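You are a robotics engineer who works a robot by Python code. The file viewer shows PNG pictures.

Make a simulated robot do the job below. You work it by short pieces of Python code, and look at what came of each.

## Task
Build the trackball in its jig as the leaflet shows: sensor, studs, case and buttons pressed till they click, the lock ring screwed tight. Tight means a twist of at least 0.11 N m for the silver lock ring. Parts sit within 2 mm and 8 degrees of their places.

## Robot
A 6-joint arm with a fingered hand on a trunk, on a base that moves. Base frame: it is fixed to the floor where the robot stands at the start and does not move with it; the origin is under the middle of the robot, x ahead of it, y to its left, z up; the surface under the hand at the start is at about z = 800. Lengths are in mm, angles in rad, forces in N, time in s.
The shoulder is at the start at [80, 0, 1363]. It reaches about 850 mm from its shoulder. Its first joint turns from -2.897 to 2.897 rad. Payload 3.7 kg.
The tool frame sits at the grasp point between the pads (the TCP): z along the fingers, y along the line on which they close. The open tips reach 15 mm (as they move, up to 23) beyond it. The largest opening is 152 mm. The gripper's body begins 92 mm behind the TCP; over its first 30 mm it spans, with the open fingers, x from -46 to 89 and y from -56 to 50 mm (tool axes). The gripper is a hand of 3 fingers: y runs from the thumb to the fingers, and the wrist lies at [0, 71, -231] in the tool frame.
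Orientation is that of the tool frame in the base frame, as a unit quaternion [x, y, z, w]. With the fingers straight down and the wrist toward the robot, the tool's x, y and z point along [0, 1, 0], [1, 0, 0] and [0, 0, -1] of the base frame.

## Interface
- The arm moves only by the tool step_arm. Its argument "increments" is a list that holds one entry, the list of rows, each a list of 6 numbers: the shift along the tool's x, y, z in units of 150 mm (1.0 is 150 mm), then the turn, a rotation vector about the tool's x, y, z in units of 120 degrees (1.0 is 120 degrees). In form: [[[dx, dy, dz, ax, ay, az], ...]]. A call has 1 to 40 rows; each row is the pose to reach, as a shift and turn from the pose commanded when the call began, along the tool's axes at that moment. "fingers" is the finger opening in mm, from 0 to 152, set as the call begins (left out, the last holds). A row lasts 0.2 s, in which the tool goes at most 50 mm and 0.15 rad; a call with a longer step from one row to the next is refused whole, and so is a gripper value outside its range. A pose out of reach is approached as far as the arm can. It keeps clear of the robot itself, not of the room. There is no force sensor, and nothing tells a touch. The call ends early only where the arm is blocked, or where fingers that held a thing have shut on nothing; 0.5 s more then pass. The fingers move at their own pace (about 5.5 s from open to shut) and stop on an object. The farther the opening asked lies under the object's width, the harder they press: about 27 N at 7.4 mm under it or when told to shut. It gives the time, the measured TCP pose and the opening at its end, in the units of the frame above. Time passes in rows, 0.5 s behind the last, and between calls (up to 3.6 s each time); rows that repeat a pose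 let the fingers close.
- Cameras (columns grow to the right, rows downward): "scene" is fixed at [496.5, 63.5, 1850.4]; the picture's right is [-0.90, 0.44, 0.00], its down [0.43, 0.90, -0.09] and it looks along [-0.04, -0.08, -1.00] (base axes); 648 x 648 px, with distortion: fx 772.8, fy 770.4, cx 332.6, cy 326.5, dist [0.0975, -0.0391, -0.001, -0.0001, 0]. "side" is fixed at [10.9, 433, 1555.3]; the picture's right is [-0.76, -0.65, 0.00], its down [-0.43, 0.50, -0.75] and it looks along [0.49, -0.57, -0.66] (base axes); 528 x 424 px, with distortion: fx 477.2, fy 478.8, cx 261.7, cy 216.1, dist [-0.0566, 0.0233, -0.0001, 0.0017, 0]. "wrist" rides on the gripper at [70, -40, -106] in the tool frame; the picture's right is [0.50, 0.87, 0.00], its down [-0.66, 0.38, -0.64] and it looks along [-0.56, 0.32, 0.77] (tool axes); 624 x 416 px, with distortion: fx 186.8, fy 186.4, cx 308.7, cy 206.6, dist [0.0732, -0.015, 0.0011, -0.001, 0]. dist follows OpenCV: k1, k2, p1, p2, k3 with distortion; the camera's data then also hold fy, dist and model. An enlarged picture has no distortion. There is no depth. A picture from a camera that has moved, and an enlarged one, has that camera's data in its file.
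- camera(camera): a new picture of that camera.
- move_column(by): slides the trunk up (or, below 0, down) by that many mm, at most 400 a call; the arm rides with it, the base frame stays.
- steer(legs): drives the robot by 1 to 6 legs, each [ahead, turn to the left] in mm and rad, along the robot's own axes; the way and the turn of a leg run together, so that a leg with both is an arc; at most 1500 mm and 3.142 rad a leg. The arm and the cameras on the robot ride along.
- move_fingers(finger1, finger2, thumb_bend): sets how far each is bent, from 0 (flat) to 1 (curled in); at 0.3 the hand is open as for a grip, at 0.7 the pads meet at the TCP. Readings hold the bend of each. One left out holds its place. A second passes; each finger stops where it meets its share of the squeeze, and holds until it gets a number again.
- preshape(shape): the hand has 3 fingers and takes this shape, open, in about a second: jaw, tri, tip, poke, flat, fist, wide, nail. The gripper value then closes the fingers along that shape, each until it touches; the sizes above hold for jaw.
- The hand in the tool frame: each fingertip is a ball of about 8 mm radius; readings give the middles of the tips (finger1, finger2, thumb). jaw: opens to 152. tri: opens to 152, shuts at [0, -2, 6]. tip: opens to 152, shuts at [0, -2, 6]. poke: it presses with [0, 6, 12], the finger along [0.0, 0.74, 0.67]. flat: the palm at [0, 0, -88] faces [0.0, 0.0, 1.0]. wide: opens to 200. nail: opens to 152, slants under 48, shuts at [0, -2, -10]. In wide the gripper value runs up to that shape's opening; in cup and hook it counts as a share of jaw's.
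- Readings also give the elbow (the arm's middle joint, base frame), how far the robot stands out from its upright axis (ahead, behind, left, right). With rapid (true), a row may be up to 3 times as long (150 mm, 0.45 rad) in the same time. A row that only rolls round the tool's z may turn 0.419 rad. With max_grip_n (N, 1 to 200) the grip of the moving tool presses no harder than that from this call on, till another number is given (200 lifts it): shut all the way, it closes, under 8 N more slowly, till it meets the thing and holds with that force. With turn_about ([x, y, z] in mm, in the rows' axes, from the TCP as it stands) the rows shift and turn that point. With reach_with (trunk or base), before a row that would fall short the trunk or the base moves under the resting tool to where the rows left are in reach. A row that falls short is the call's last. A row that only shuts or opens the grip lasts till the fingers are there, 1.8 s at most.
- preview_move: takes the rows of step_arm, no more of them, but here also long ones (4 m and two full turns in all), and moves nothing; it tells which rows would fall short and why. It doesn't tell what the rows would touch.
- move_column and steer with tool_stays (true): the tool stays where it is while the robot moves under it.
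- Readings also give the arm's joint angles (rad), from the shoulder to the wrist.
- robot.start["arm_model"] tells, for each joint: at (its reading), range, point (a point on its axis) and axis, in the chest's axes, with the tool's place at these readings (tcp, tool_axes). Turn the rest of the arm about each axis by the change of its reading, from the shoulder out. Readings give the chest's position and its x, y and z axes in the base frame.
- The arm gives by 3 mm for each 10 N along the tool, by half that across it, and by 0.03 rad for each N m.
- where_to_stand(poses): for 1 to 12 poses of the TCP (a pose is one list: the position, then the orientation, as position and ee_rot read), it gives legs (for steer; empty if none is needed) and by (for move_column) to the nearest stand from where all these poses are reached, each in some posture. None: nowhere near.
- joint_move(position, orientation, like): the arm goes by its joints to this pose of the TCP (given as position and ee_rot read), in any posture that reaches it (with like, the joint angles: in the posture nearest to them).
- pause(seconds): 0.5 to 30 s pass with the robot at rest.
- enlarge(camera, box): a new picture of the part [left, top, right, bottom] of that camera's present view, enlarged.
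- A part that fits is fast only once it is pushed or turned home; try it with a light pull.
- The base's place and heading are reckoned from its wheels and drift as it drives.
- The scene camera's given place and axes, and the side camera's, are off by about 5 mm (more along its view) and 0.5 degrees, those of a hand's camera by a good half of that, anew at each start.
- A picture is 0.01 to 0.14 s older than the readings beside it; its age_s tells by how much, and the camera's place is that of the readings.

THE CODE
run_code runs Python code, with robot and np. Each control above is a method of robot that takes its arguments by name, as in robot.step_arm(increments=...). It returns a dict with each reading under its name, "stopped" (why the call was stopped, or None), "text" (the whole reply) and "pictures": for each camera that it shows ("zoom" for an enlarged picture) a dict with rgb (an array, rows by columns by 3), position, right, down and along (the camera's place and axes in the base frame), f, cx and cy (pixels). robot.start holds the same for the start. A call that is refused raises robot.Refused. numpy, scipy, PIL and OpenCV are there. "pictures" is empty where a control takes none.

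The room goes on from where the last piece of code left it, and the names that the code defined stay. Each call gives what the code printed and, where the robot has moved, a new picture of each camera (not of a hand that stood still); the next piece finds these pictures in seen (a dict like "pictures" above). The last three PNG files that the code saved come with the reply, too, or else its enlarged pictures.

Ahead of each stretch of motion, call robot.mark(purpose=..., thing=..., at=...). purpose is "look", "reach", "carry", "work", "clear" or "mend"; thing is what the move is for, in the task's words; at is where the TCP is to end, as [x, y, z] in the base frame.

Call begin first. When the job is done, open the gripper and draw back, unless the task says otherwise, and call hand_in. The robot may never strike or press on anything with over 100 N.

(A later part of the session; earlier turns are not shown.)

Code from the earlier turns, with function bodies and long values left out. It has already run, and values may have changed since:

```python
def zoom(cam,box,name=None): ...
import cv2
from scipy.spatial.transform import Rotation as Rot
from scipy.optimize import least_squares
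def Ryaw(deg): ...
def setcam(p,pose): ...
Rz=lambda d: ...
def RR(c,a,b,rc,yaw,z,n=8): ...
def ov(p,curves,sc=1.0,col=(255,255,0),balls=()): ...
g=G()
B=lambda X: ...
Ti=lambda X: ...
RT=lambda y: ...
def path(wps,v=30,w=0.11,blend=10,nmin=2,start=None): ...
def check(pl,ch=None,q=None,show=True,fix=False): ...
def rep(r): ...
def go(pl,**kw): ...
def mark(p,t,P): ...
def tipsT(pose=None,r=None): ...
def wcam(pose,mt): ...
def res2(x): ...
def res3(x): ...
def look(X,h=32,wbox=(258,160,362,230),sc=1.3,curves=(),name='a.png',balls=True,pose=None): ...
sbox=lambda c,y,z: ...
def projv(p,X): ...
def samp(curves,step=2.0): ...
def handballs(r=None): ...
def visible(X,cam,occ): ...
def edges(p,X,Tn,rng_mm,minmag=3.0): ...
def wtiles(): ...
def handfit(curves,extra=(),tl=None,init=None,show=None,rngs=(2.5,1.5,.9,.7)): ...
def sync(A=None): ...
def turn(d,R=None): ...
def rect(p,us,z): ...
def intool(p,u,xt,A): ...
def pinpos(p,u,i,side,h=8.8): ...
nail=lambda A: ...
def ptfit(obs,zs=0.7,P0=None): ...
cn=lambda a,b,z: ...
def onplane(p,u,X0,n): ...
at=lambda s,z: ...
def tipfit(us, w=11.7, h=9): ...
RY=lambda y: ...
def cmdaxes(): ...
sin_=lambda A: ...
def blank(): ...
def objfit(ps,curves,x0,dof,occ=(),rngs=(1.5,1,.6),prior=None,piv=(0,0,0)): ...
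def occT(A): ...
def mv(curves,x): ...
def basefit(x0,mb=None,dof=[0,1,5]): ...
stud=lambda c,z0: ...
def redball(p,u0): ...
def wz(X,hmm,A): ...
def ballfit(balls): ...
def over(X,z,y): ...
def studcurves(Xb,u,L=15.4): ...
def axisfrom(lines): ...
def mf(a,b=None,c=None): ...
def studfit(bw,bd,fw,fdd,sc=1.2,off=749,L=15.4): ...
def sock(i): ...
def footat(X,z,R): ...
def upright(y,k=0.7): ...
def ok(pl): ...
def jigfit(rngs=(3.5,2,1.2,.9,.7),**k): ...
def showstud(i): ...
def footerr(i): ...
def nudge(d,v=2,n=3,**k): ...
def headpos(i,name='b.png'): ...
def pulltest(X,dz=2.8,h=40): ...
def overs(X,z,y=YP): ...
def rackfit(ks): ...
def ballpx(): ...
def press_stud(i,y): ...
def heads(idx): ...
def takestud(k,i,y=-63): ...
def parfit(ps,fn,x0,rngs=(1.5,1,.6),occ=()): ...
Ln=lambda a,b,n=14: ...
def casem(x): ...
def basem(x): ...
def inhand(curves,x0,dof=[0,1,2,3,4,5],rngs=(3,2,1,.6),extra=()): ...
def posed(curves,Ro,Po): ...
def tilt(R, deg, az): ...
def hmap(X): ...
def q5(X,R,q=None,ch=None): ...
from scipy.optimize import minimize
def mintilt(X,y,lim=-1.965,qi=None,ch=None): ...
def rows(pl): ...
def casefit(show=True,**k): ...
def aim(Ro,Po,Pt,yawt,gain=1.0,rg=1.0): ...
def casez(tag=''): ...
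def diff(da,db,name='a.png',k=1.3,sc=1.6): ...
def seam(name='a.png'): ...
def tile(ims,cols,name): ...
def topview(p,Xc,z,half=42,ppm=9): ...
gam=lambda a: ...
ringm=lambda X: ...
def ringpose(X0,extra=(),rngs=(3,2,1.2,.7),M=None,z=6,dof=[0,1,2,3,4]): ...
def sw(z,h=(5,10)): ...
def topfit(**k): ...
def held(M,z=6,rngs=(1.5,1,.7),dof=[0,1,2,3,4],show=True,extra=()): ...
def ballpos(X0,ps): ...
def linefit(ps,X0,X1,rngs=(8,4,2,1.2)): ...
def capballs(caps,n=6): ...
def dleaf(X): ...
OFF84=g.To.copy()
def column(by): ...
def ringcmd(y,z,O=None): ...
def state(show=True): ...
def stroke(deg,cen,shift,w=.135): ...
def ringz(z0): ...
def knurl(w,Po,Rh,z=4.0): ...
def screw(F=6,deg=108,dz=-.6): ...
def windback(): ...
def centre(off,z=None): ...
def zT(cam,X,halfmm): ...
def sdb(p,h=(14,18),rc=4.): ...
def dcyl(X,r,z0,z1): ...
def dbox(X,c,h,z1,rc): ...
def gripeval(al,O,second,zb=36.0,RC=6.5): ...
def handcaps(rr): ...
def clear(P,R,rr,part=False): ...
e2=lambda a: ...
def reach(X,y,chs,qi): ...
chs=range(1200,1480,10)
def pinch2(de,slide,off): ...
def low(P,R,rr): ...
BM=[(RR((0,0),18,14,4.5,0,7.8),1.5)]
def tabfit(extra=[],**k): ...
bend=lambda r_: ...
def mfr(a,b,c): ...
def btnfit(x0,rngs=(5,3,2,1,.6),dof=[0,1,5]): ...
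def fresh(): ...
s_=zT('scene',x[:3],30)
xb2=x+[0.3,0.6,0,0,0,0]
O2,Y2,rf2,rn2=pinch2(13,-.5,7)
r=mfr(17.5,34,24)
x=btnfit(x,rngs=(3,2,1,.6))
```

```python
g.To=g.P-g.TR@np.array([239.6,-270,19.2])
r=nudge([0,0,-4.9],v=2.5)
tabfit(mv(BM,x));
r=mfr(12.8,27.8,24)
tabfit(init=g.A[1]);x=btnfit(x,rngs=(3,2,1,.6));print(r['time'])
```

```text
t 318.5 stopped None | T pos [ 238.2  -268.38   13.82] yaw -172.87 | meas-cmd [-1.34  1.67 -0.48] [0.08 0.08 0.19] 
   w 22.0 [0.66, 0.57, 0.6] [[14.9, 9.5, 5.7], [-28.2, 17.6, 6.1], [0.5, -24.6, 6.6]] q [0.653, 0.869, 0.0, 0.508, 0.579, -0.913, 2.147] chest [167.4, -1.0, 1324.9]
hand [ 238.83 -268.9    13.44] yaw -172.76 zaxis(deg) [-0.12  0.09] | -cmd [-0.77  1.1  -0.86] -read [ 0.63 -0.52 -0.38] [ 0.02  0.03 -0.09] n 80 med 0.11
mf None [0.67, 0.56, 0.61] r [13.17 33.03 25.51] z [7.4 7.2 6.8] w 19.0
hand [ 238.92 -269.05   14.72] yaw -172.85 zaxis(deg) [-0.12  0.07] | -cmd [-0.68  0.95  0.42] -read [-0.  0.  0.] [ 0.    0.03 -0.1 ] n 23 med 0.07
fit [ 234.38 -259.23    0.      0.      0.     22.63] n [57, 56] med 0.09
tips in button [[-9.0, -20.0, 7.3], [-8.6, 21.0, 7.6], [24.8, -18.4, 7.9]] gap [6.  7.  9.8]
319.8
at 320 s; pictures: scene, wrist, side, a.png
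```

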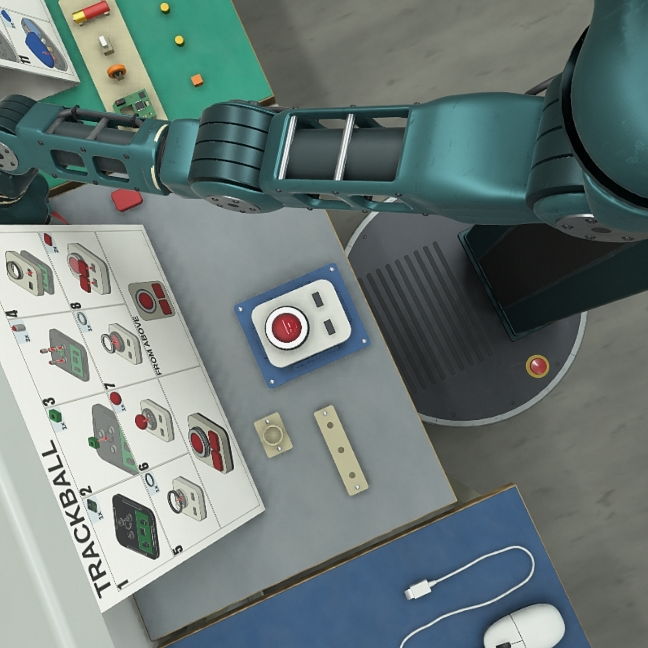

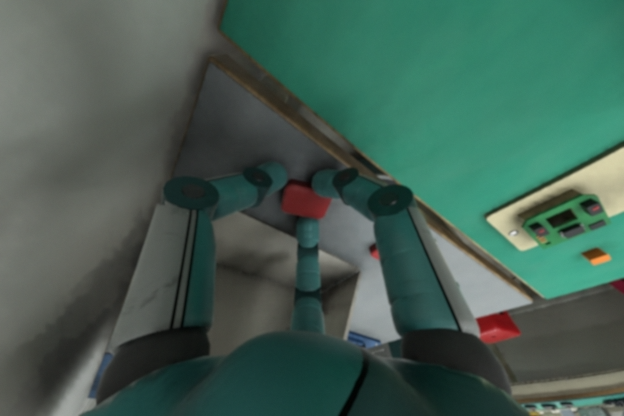

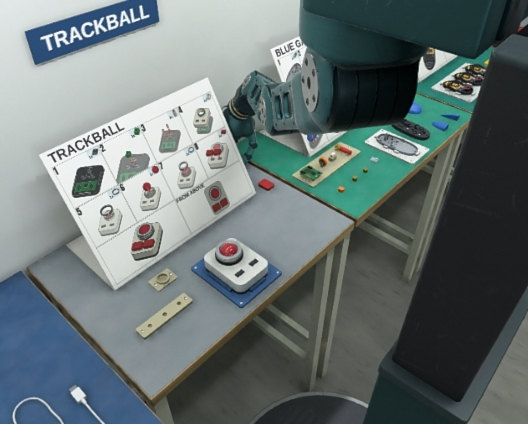

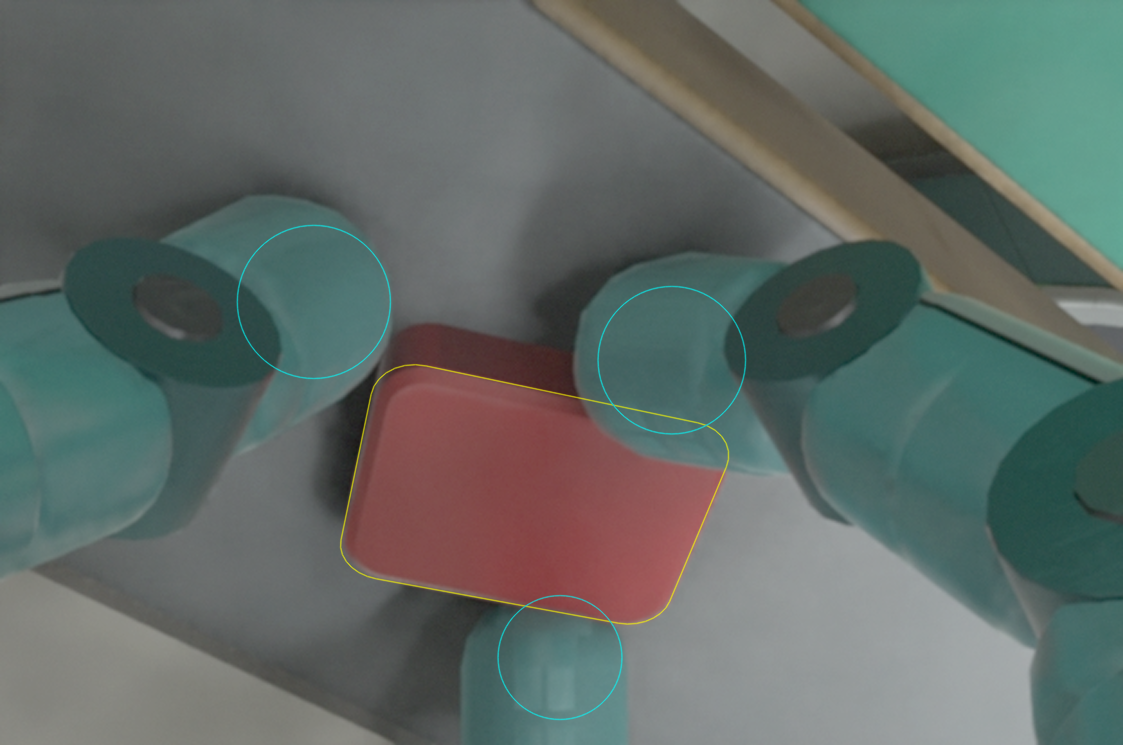

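```python
w0=zoom('wrist',[240,135,380,235])
mark('carry','button',OFF84+g.TR@np.array([-42,-12,50]))
r=nudge([0,-1,5],v=1.5)
w1=zoom('wrist',[240,135,380,235]);diff(w0,w1,'a.png',k=2.2,sc=1.4)
```

```text
t 321.5 stopped None | T pos [ 238.54 -269.37   18.02] yaw -172.96 | meas-cmd [-1.    1.67 -1.28] [-0.01  0.16  0.11] 
   w 20.1 [0.67, 0.57, 0.61] [[12.9, 7.4, 6.1], [-28.2, 17.2, 7.2], [0.8, -25.5, 6.8]] q [0.654, 0.864, 0.0, 0.532, 0.572, -0.929, 2.157] chest [167.3, -1.8, 1324.1]
at 322 s; pictures: scene, wrist, side, a.png
```

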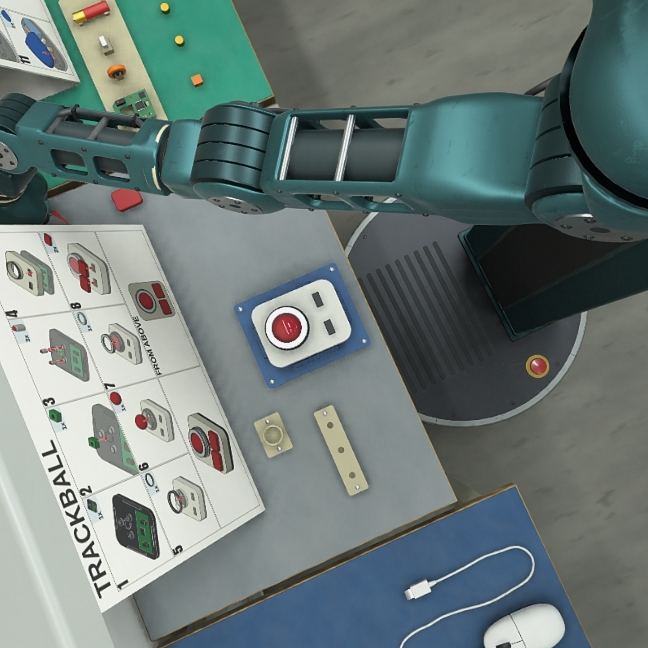

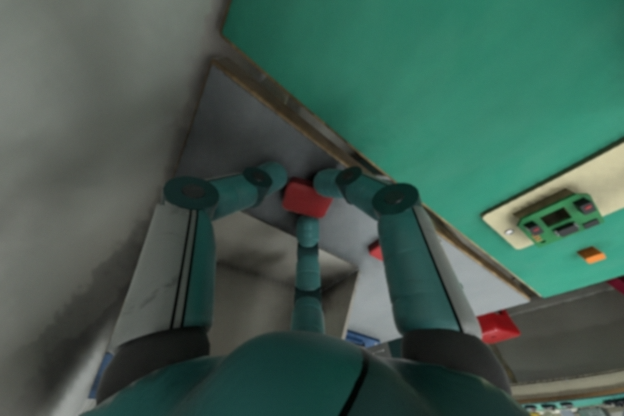

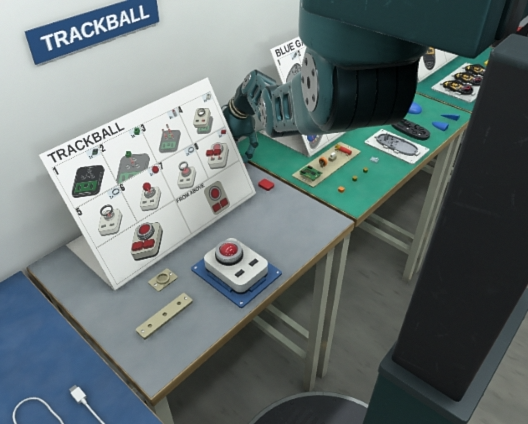

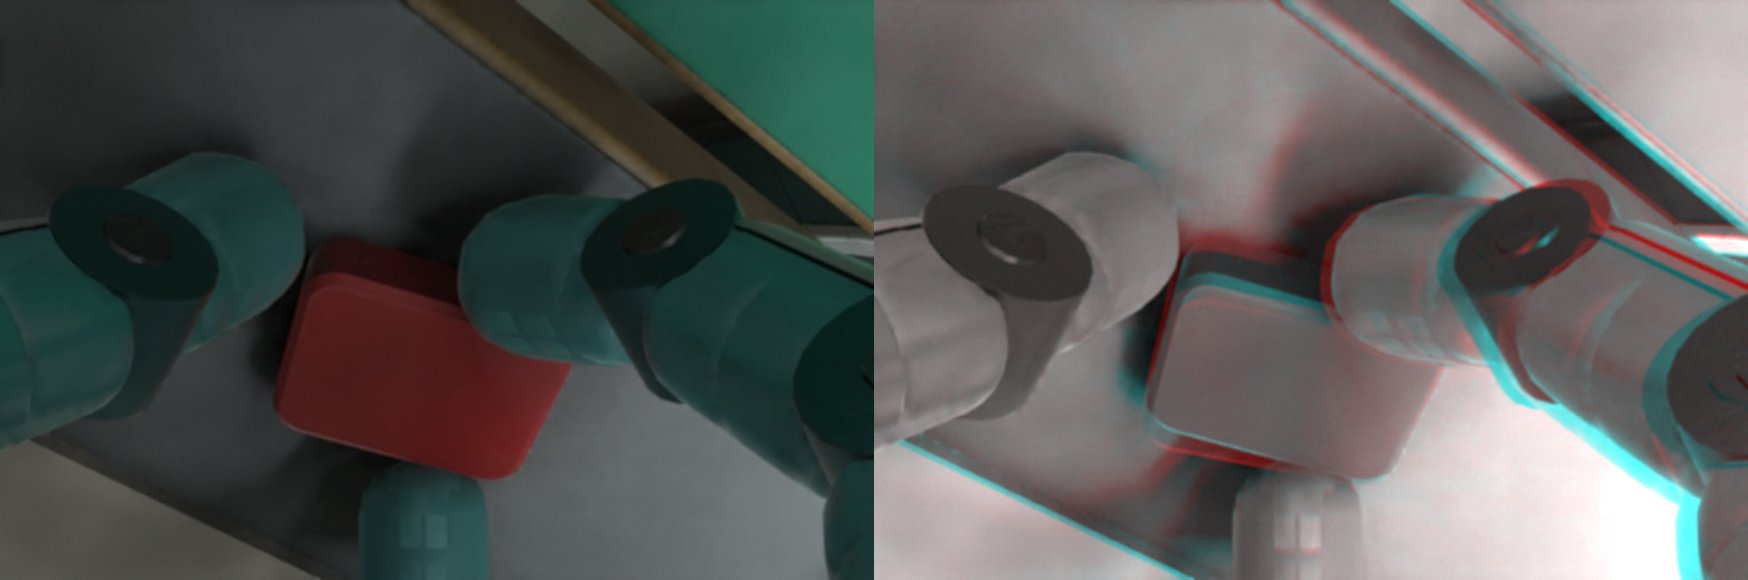

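```python
def bmodel(Ro,Po,cam):
    """the button's edges that a camera at cam sees"""
    c=Ro.T@(np.array(cam)-Po);out=[]
    for z,ins in((7.8,0),(0,0),(9,1.2)):
        pts=np.array(RR((0,0),18-ins,14-ins,4.5-ins,0,z));X,Tn=samp([(pts,1.0)]);n=sdb(X[:,:2]*1.01,(18-ins,14-ins),4.5-ins)[1];v=c-X;v/=np.linalg.norm(v,axis=1)[:,None];f=(v[:,:2]*n).sum(1)
        k={0:f>.25,7.8:f+v[:,2]>.2,9:(f+v[:,2]<.1)}[z];out.append((X[k],Tn[k]))
    return np.vstack([o[0] for o in out]),np.vstack([o[1] for o in out])
def bfit(ps,Ro,Po,dof=[0,1,2,3,4,5],rngs=(2.5,1.5,.9,.5),show='a.png',extra=()):
    for rg in rngs:
        E=[]
        for p in ps:
            X,Tn=bmodel(Ro,Po,p['position']);Y=X@Ro.T+Po;k,U,n,sc=edges(p,Y,Tn@Ro.T,rg,1.5);k&=visible(Y,p['position'],[(c_,r_*.85) for c_,r_ in occT(g.A)]);E.append((p,X[k],U[k],n[k],sc[k]))
        def pose(y):
            z=np.zeros(6);z[dof]=y;return Rot.from_rotvec(np.radians(z[3:])).as_matrix()@Ro,Po+z[:3]
        def f(y):
            R_,P_=pose(y);return np.concatenate([((projv(p,X@R_.T+P_)[0]-U)*n).sum(1)*sc for p,X,U,n,sc in E if len(X)])
        s=least_squares(f,np.full(len(dof),1e-3),loss='cauchy',f_scale=.2);e=f(s.x);Ro,Po=pose(s.x)
    g.O=(g.A[0].T@Ro,g.A[0].T@(Po-g.A[1]))
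    print('button',Po,'yaw',round(np.degrees(np.arctan2(Ro[1,0],Ro[0,0])),2),'up',np.degrees(Ro[:2,2]),[len(e_[1]) for e_ in E],np.median(abs(e)).round(2),'in hand',g.O[1])
    if show:
        cu=[np.array(RR((0,0),18,14,4.5,0,z))@Ro.T+Po for z in(0,7.8)]+list(extra)
        tile([ov({**p,'rgb':gam(p['rgb'])},cu,600/p['rgb'].shape[0]) for p in ps],len(ps),show)
    return Ro,Po
def wr(b=[240,135,380,235]):return setcam(zoom('wrist',list(b)),wcam(g.A,g.mt))
g.A=(g.A[0],np.array([238.9,-270,18.2]))
Ro,Po=bfit([wr(),zT('scene',x[:3],30)],Rz(22),x[:3]+[0,-1,2])
```

```text
button [ 233.97 -261.6     2.65] yaw 19.96 up [1.3  2.88] [108, 20] 0.06 in hand [-8.93  3.82 15.57]
at 322 s; pictures: a.png
```

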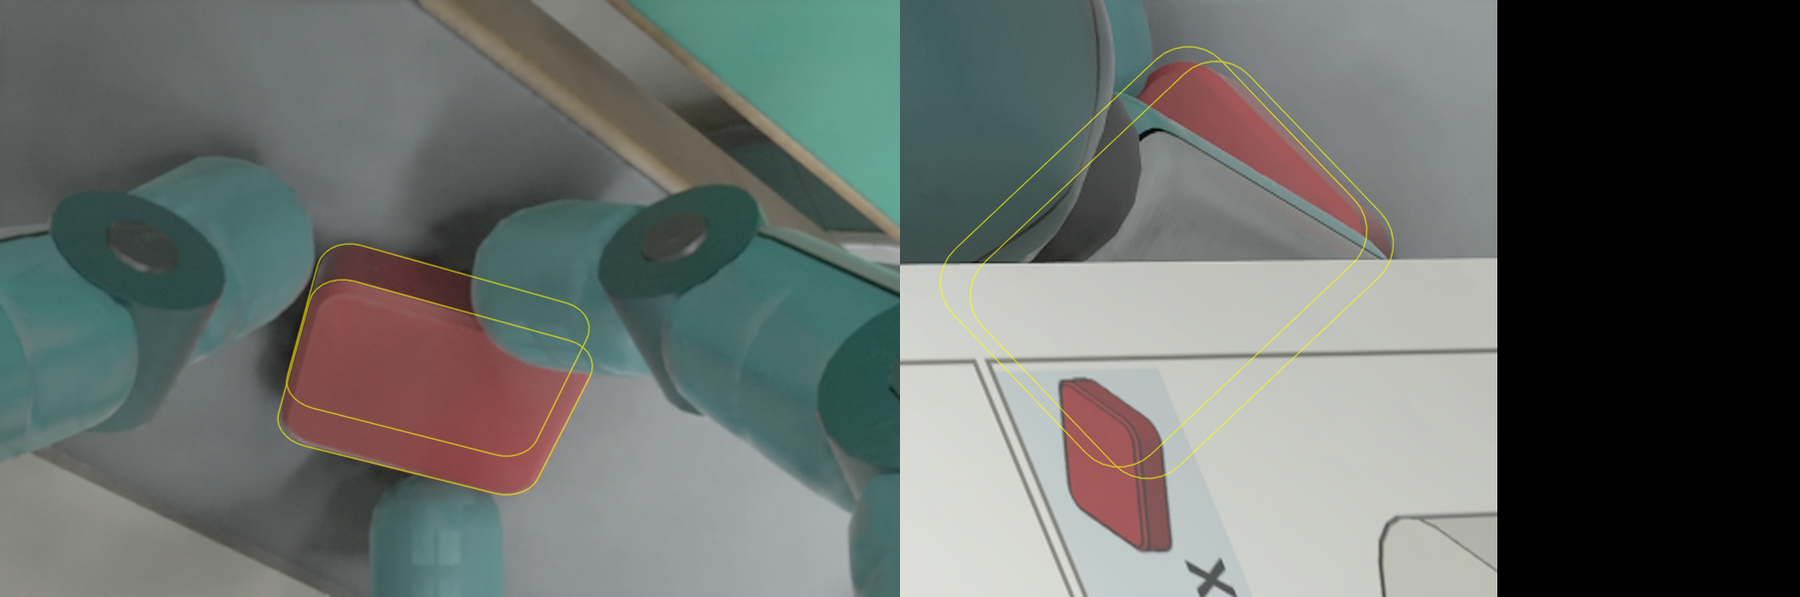

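```python
wa=setcam(w0,wcam(g.A,g.mt));wb=wr()
Ra,Pa=bfit([wa],Rz(22.6),x[:3]+[0,-1,3.5],show='b.png')
Rb,Pb=bfit([wb],Ro,Po)
print(Pb-Pa,np.degrees(Rot.from_matrix(Ra.T@Rb).as_rotvec()))
for t in(5,10):bfit([wb],Ra@Rot.from_rotvec([0,np.radians(t),0]).as_matrix(),Pa-[0,0,t*.16],show=None)
```

```text
button [ 234.65 -260.49    4.04] yaw 21.93 up [-1.16 -0.17] [108] 0.05 in hand [-9.95  3.01 14.18]
button [ 233.95 -261.56    2.6 ] yaw 19.91 up [1.23 2.89] [108] 0.05 in hand [-8.96  3.84 15.62]
[-0.7  -1.08 -1.43] [-2.    3.32 -1.94]
button [ 233.94 -261.56    2.59] yaw 19.92 up [1.25 2.9 ] [108] 0.05 in hand [-8.97  3.84 15.63]
button [ 233.94 -261.56    2.59] yaw 19.93 up [1.26 2.9 ] [108] 0.05 in hand [-8.97  3.84 15.63]
at 322 s; pictures: b.png, a.png
```

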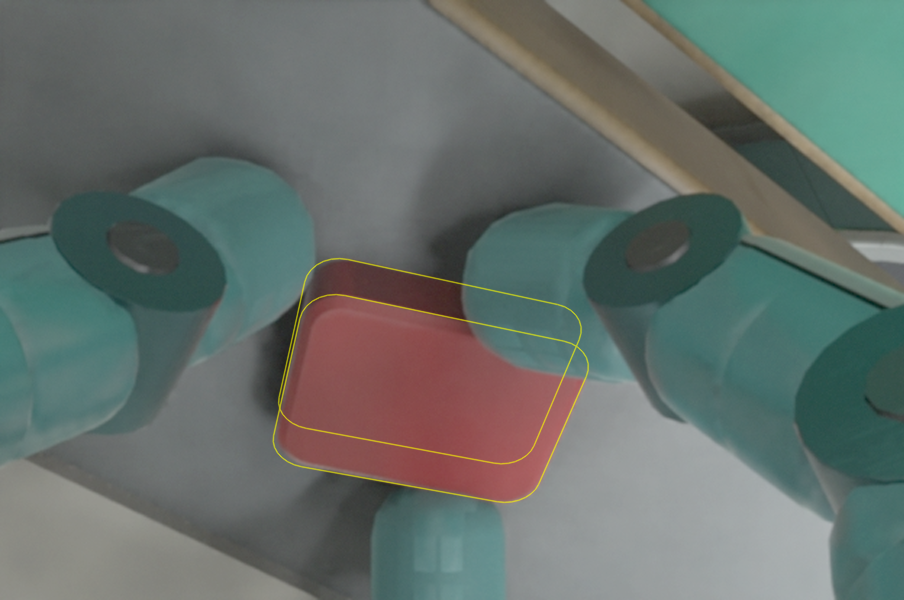

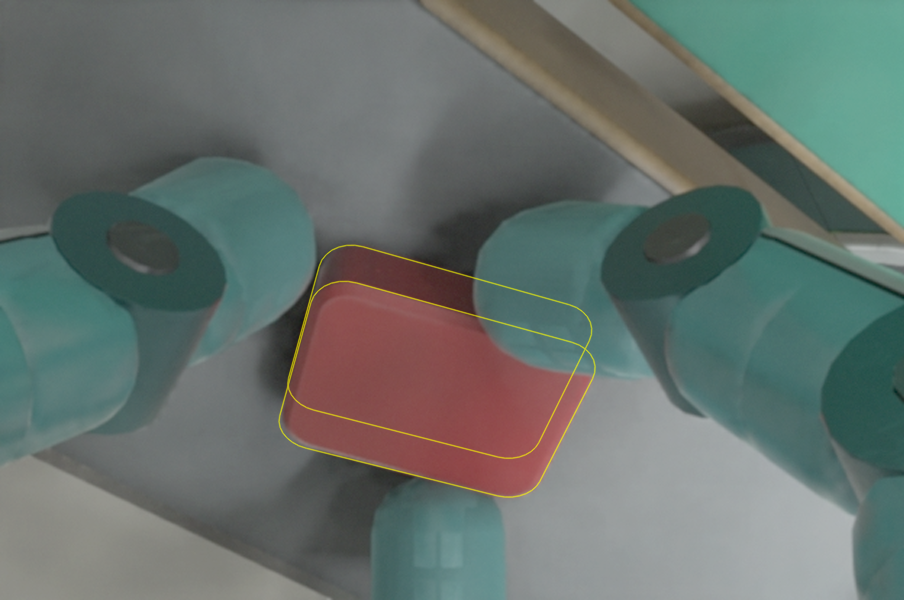

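```python
r=nudge([-1,-3,3],v=2,max_grip_n=12)
wc=wr();Rc,Pc=bfit([wc],Rb,Pb);print(Pc-Pb,np.degrees(Rot.from_matrix(Rb.T@Rc).as_rotvec()));diff(wb,wc,'b.png',k=2.2,sc=1.4)
```

```text
t 323.0 stopped None | T pos [ 238.43 -271.97   21.62] yaw -172.96 | meas-cmd [-0.09  2.03 -0.68] [-0.01  0.16  0.11] 
   w 20.8 [0.66, 0.57, 0.61] [[12.6, 7.8, 6.3], [-28.3, 15.9, 7.7], [0.8, -25.5, 6.8]] q [0.66, 0.859, 0.0, 0.557, 0.567, -0.948, 2.166] chest [167.3, -1.8, 1324.1]
button [ 231.59 -260.36   -2.82] yaw 19.75 up [0.15 9.31] [62] 0.08 in hand [-10.45   6.02  21.05]
[-2.36  1.21 -5.43] [-6.44  1.19 -0.04]
at 323 s; pictures: scene, wrist, side, a.png, b.png
```

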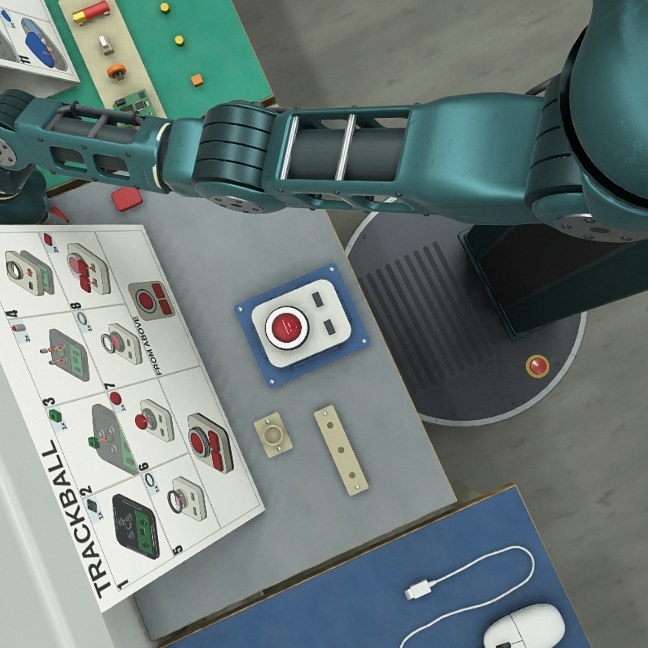

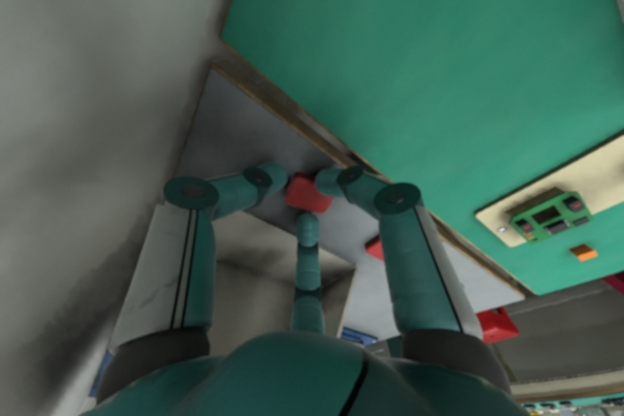

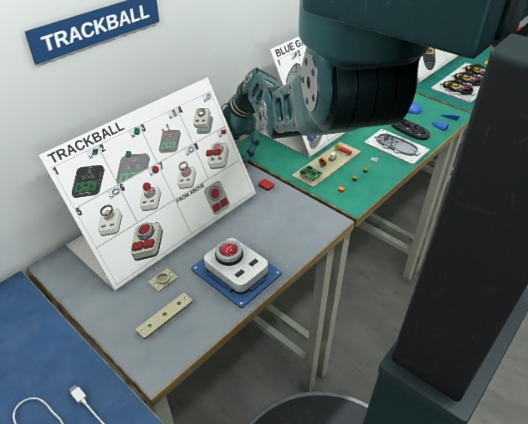

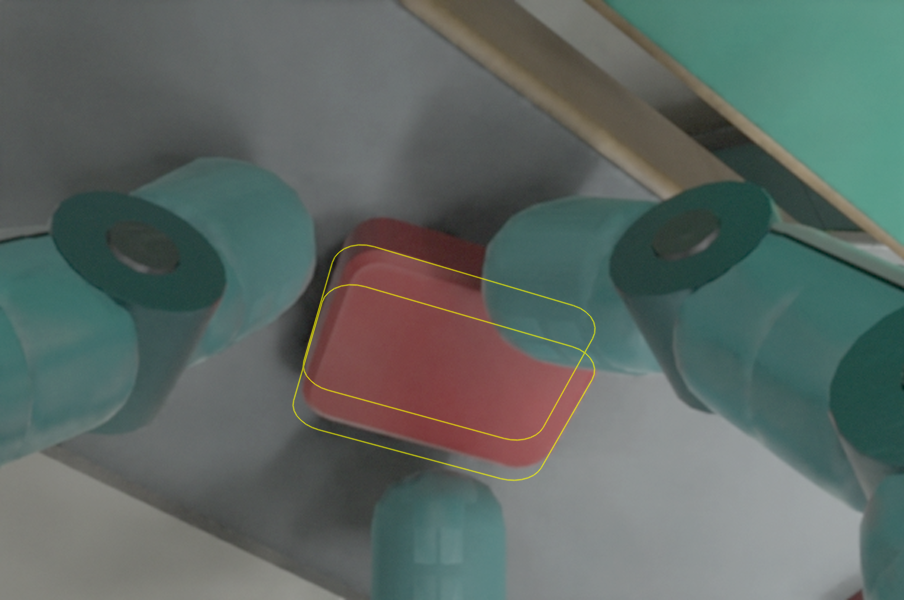

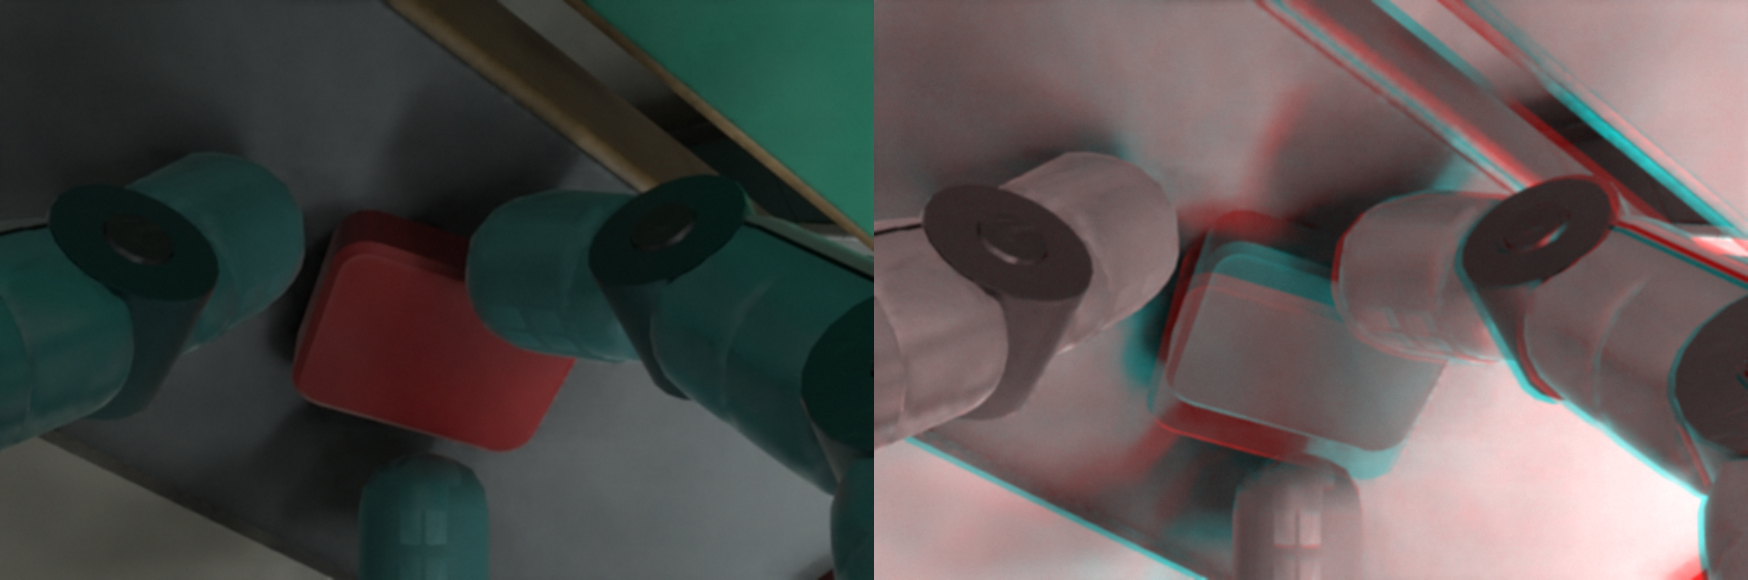

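```python
def mf2(**k):
    r=robot.move_fingers(**{n:bend(v) for n,v in k.items()});g.last=r
    t=np.array(r['fingertips']);print('mf',r['time'],r['stopped'],r['bend'],'r',np.hypot(t[:,0],t[:,1]),'z',t[:,2],'w',r['width']);return r
g.A=(g.A[0],np.array([238.3,-273,21.6]))
Ro,Po=bfit([wr()],Rz(19.5),np.array([234,-263,0.]),dof=[0,1,5],rngs=(4,2.5,1.5,.9,.5))
Ro,Po=bfit([wr()],Ro,Po,show=None)
xb2=np.r_[Po[:2],0,0,0,np.degrees(np.arctan2(Ro[1,0],Ro[0,0]))];g.A=(g.A[0],g.A[1]-[0,0,Po[2]]);sync()
O2,Y2,rf2,rn2=pinch2(11,0,5.5);print(O2,Y2,rf2,rn2,clear(np.r_[O2,18],Ryaw(Y2),[19,35,26],True),reach(np.r_[O2,12],Y2,chs,[.7,.7,0,.8,.6,-1.4,1.6]))
check([(B(np.r_[O2,13]),RT(Y2))])
```

```text
button [ 231.46 -266.1     0.  ] yaw 16.74 up [0. 0.] [80] 0.09 in hand [-7.66  5.89 21.62]
button [ 231.91 -266.52    0.24] yaw 18.74 up [2.77 2.85] [73] 0.09 in hand [-7.19  5.49 21.38]
[ 239.11 -273.42] -172.25552931870033 15.39937370582351 31.03159207125099 [77, 18, 69, 88, 23, 11, 14] (1200, 1310)
[ 239.11 -273.42   13.  ] -172 tilt 0.0 [ 0.66  0.92  0.4   0.62 -0.88  2.08] 0.0 0.36
at 323 s; pictures: a.png
```

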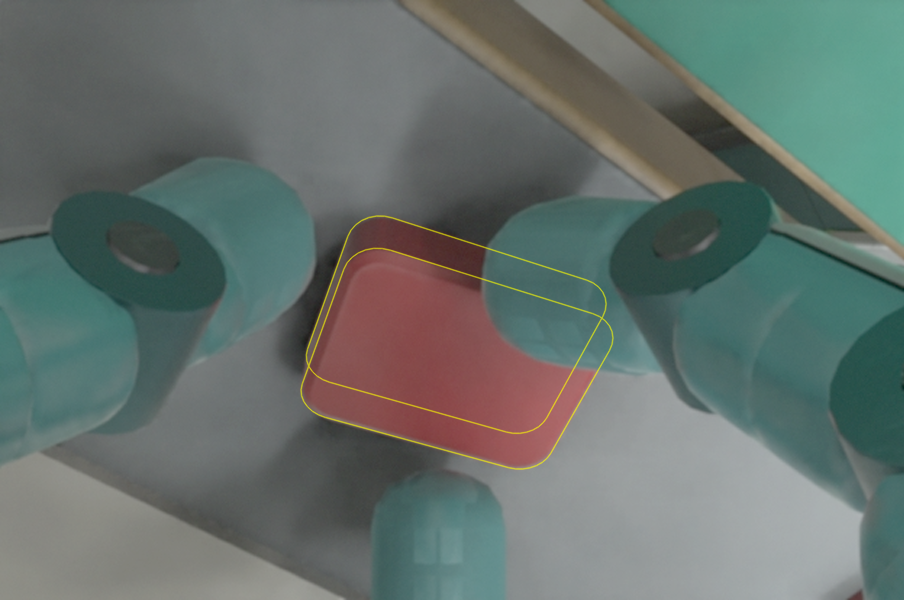

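```python
w=wr([275,165,345,222]);s_=zT('scene',np.r_[xb2[:2],0],30)
for init in(Rz(18),Rz(18)@Rot.from_rotvec([0,.12,0]).as_matrix(),Rz(20)@Rot.from_rotvec([0,.2,0]).as_matrix()):
    R_,P_=bfit([w],init,Po+[0,0,0],show='a.png',rngs=(3,2,1.5,1,.8,.5))
tile([ov({**p,'rgb':gam(p['rgb'])},[],700/p['rgb'].shape[0]) for p in(w,s_)],2,'b.png')
```

```text
button [ 231.68 -266.36   -0.19] yaw 18.98 up [3.25 2.66] [77] 0.08 in hand [-7.38  5.7  21.57]
button [ 231.64 -266.32   -0.24] yaw 19.01 up [3.42 2.69] [76] 0.09 in hand [-7.42  5.74 21.62]
button [ 231.65 -266.32   -0.24] yaw 19.04 up [3.26 2.58] [77] 0.08 in hand [-7.42  5.72 21.62]
at 323 s; pictures: a.png, b.png
```

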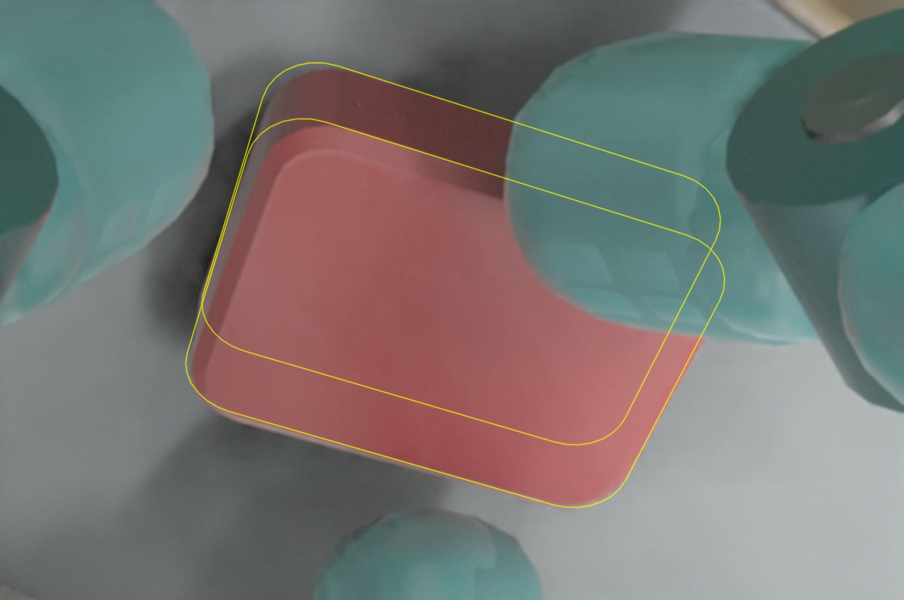

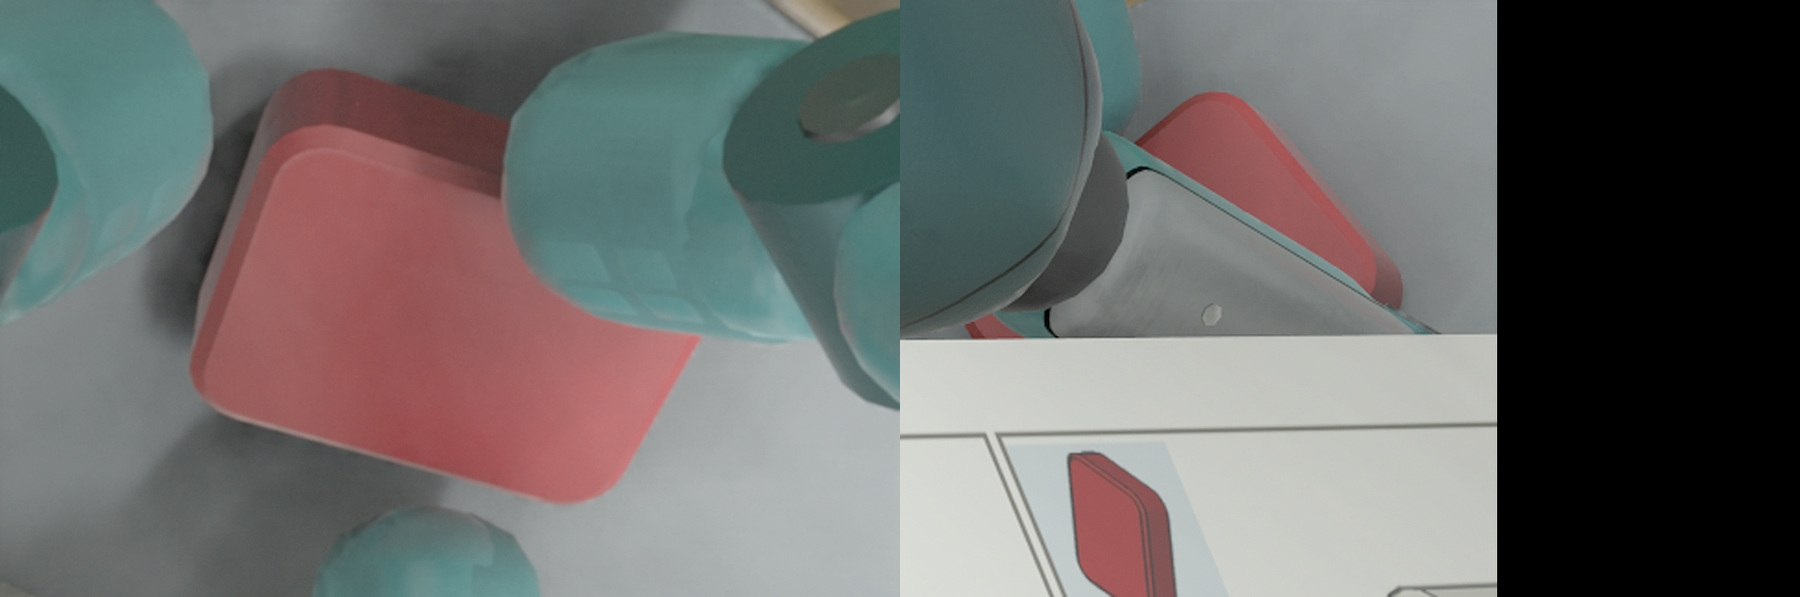

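```python
xb2=np.array([231.4,-266.0,0,0,0,16.8]);g.A=(g.A[0],np.array([238.3,-273,21.6]));sync()
O2,Y2,rf2,rn2=pinch2(11,0,6);print(O2,Y2,rf2,rn2)
mark('mend','button',B(np.r_[O2,14]))
mf2(finger1=19.5,finger2=36)
r=go(ok(path([(B(np.r_[O2,19.5]),RT(Y2)),(B(np.r_[O2,14.2]),RT(Y2))],v=2.5,blend=1)))
g.A=(g.dR@g.TR.T@g.R,Ti(g.P))
Ro,Po=bfit([wr()],Rz(16.8),xb2[:3],dof=[0,1,2,5],show=None)
def gaps(Ro,Po):
    t=np.array(tipsT((g.A[1],g.A[0])));loc=(t-Po)@Ro;print('tips in button',loc.round(1).tolist(),'gap',sdb(loc[:,:2],(18,14),4.5)[0].round(1))
gaps(Ro,Po)
mf2(finger1=12.5,finger2=27)
Ro,Po=bfit([wr()],Ro,Po,dof=[0,1,2,5]);gaps(Ro,Po)
```

```text
[ 237.88 -273.28] -174.2 15.39937370582351 31.03159207125099
mf 323.9 None [0.63, 0.55, 0.61] r [22.49 37.16 25.51] z [5.8 5.8 6.8] w 25.6
t 325.3 stopped None | T pos [ 237.36 -271.9    14.52] yaw -174.17 | meas-cmd [-0.47  1.4   0.32] [0.   0.   0.03] 
   w 25.6 [0.63, 0.55, 0.61] [[19.5, 11.2, 5.8], [-32.4, 18.2, 5.8], [0.8, -25.5, 6.8]] q [0.66, 0.871, 0.0, 0.504, 0.576, -0.902, 2.159] chest [167.3, -1.9, 1324.1]
button [ 232.57 -265.43    0.76] yaw 17.3 up [0. 0.] [133] 0.07 in hand [-8.36  4.47 13.44]
tips in button [[-12.1, -26.0, 7.6], [-8.8, 26.3, 7.6], [27.6, -14.9, 6.6]] gap [12.  12.3 10.6]
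mf 326.3 None [0.64, 0.59, 0.61] r [17.82 27.82 25.3 ] z [8.1 7.4 6.9] w 22.7
button [ 231.36 -260.78   -6.4 ] yaw 17.55 up [0. 0.] [73] 0.04 in hand [-13.11   5.18  20.6 ]
tips in button [[-9.3, -27.3, 12.5], [-6.3, 12.5, 13.2], [27.3, -18.8, 13.7]] gap [13.3 -1.5 12.1]
at 326 s; pictures: scene, wrist, side, a.png
```

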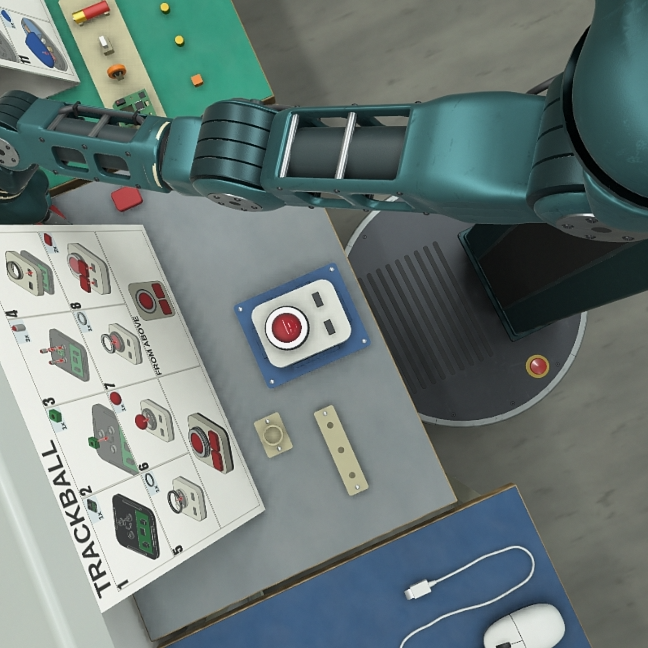

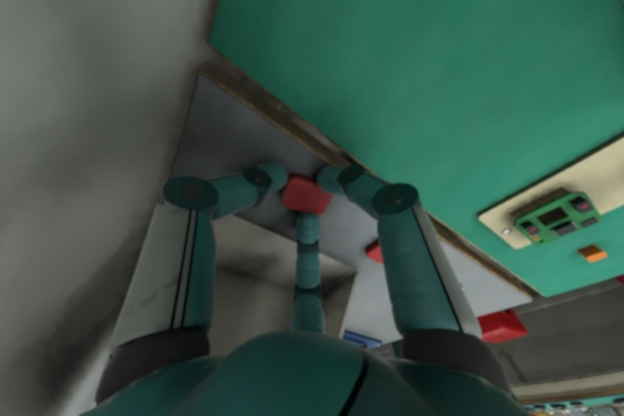

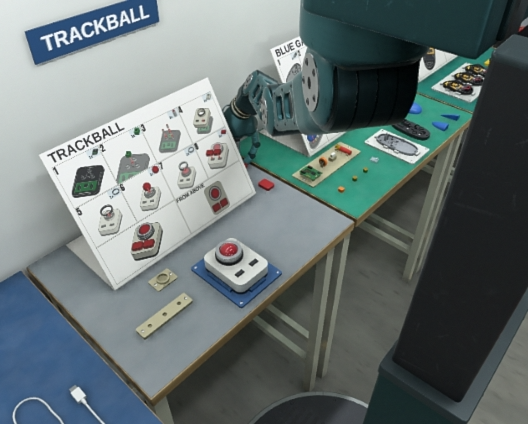

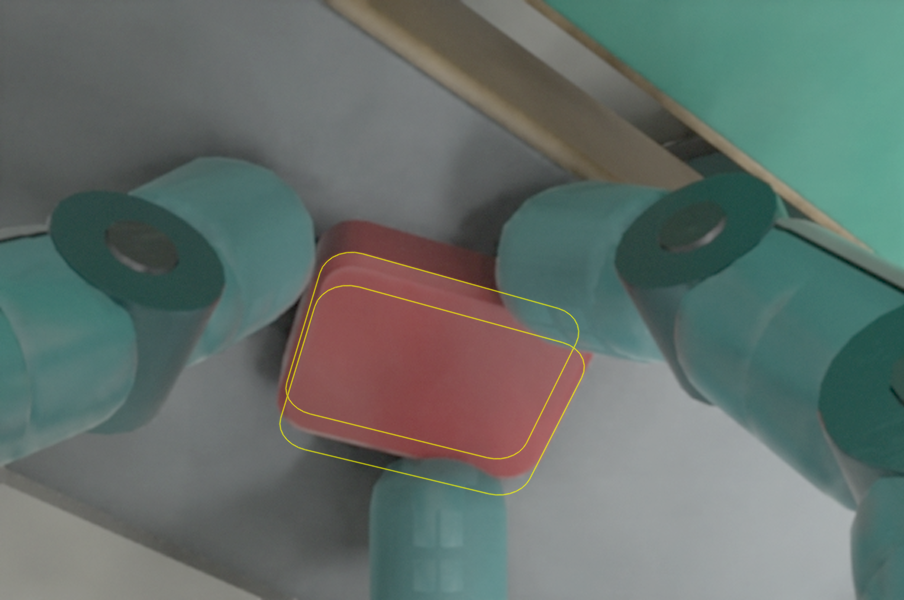

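```python
def redmask(p):
    a=p['rgb'].astype(np.float32);red=(a[...,0]-a[...,1])/(a.sum(2)+30);teal=(a[...,1]+a[...,2]-2*a[...,0])/(a.sum(2)+30)
    return red>.07,teal>.14
BV=np.vstack([np.array(RR((0,0),18-i,14-i,4.5-i,0,z)) for z,i in((0,0),(7.8,0),(9,1.2))])
def bsil(p,Ro,Po):
    u=projv(p,BV@Ro.T+Po)[0];m=np.zeros(p['rgb'].shape[:2],np.uint8);cv2.fillConvexPoly(m,cv2.convexHull(np.round(u*16).astype(np.int32)),255,cv2.LINE_AA,4);return m/255.
def bcoarse(p,Ro,Po,dof=[0,1,5]):
    red,teal=redmask(p)
    def pose(y):
        z=np.zeros(6);z[dof]=y;return Rot.from_rotvec(np.radians(z[3:])).as_matrix()@Ro,Po+z[:3]
    f=lambda y:(np.abs(bsil(p,*pose(y))-red)*~teal).sum()
    n=len(dof);s=minimize(f,np.zeros(n),method='Nelder-Mead',options=dict(initial_simplex=np.r_[np.zeros((1,n)),3*np.eye(n)],xatol=.03,fatol=3,maxfev=500));return pose(s.x)
w=wr();Ro,Po=bcoarse(w,Rz(17),np.array([234,-269,-.3]));Ro,Po=bfit([w],Ro,Po,rngs=(1,.7,.5));gaps(Ro,Po)
```

```text
button [ 234.69 -266.65   -2.89] yaw 17.48 up [ 0.19 -0.69] [84] 0.03 in hand [-6.92  2.48 17.09]
tips in button [[-10.6, -20.6, 9.3], [-7.8, 19.2, 9.5], [25.9, -12.1, 10.3]] gap [6.6 5.2 8.1]
at 326 s; pictures: a.png
```

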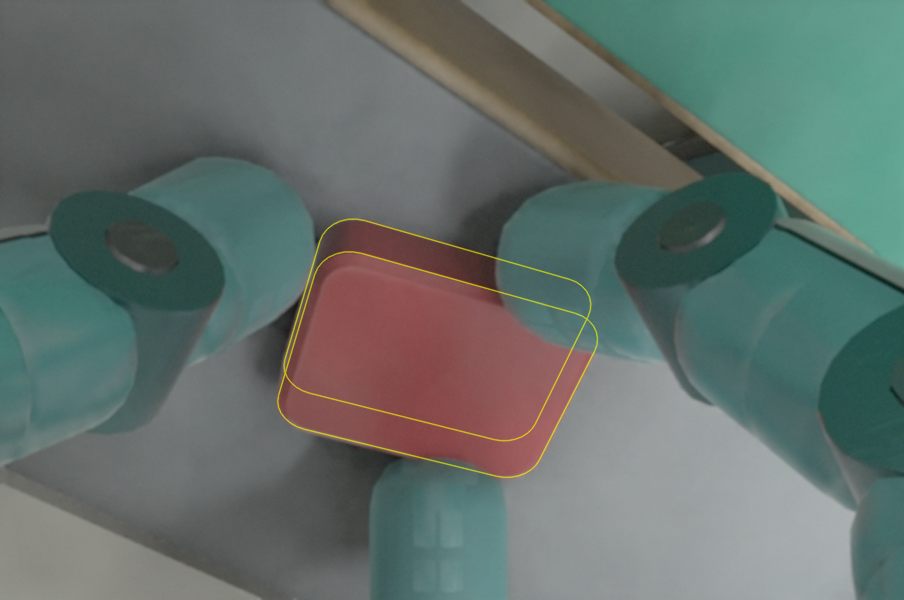

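```python
wb=w;Rb,Pb=Ro,Po
mark('carry','button',OFF84+g.TR@np.array([-42,-12,50]))
r=nudge([-.5,-1,7],v=2.2)
wc=wr();Rc,Pc=bfit([wc],*bcoarse(wc,Rb,Pb,[0,2,5]),rngs=(1.5,1,.7,.5));print(Pc-Pb,np.degrees(Rot.from_matrix(Rb.T@Rc).as_rotvec()));gaps(Rc,Pc);diff(wb,wc,'b.png',k=2.2,sc=1.4)
```

```text
t 327.9 stopped None | T pos [ 235.12 -273.48   19.12] yaw -174.25 | meas-cmd [-2.23  0.88 -2.08] [-0.01  0.16 -0.05] 
   w 21.3 [0.65, 0.61, 0.62] [[14.5, 7.6, 9.1], [-23.3, 12.7, 5.7], [0.3, -25.0, 7.4]] q [0.663, 0.85, 0.0, 0.572, 0.557, -0.946, 2.19] chest [167.0, -2.2, 1323.6]
button [ 236.08 -268.52   -2.58] yaw 19.01 up [ 3.77 -0.06] [65] 0.07 in hand [-4.92  1.29 16.78]
[ 1.39 -1.87  0.31] [0.52 3.6  1.47]
tips in button [[-11.0, -17.3, 7.4], [-7.7, 20.7, 10.2], [23.8, -10.8, 11.1]] gap [3.3 6.7 5.9]
at 328 s; pictures: scene, wrist, side, a.png, b.png
```

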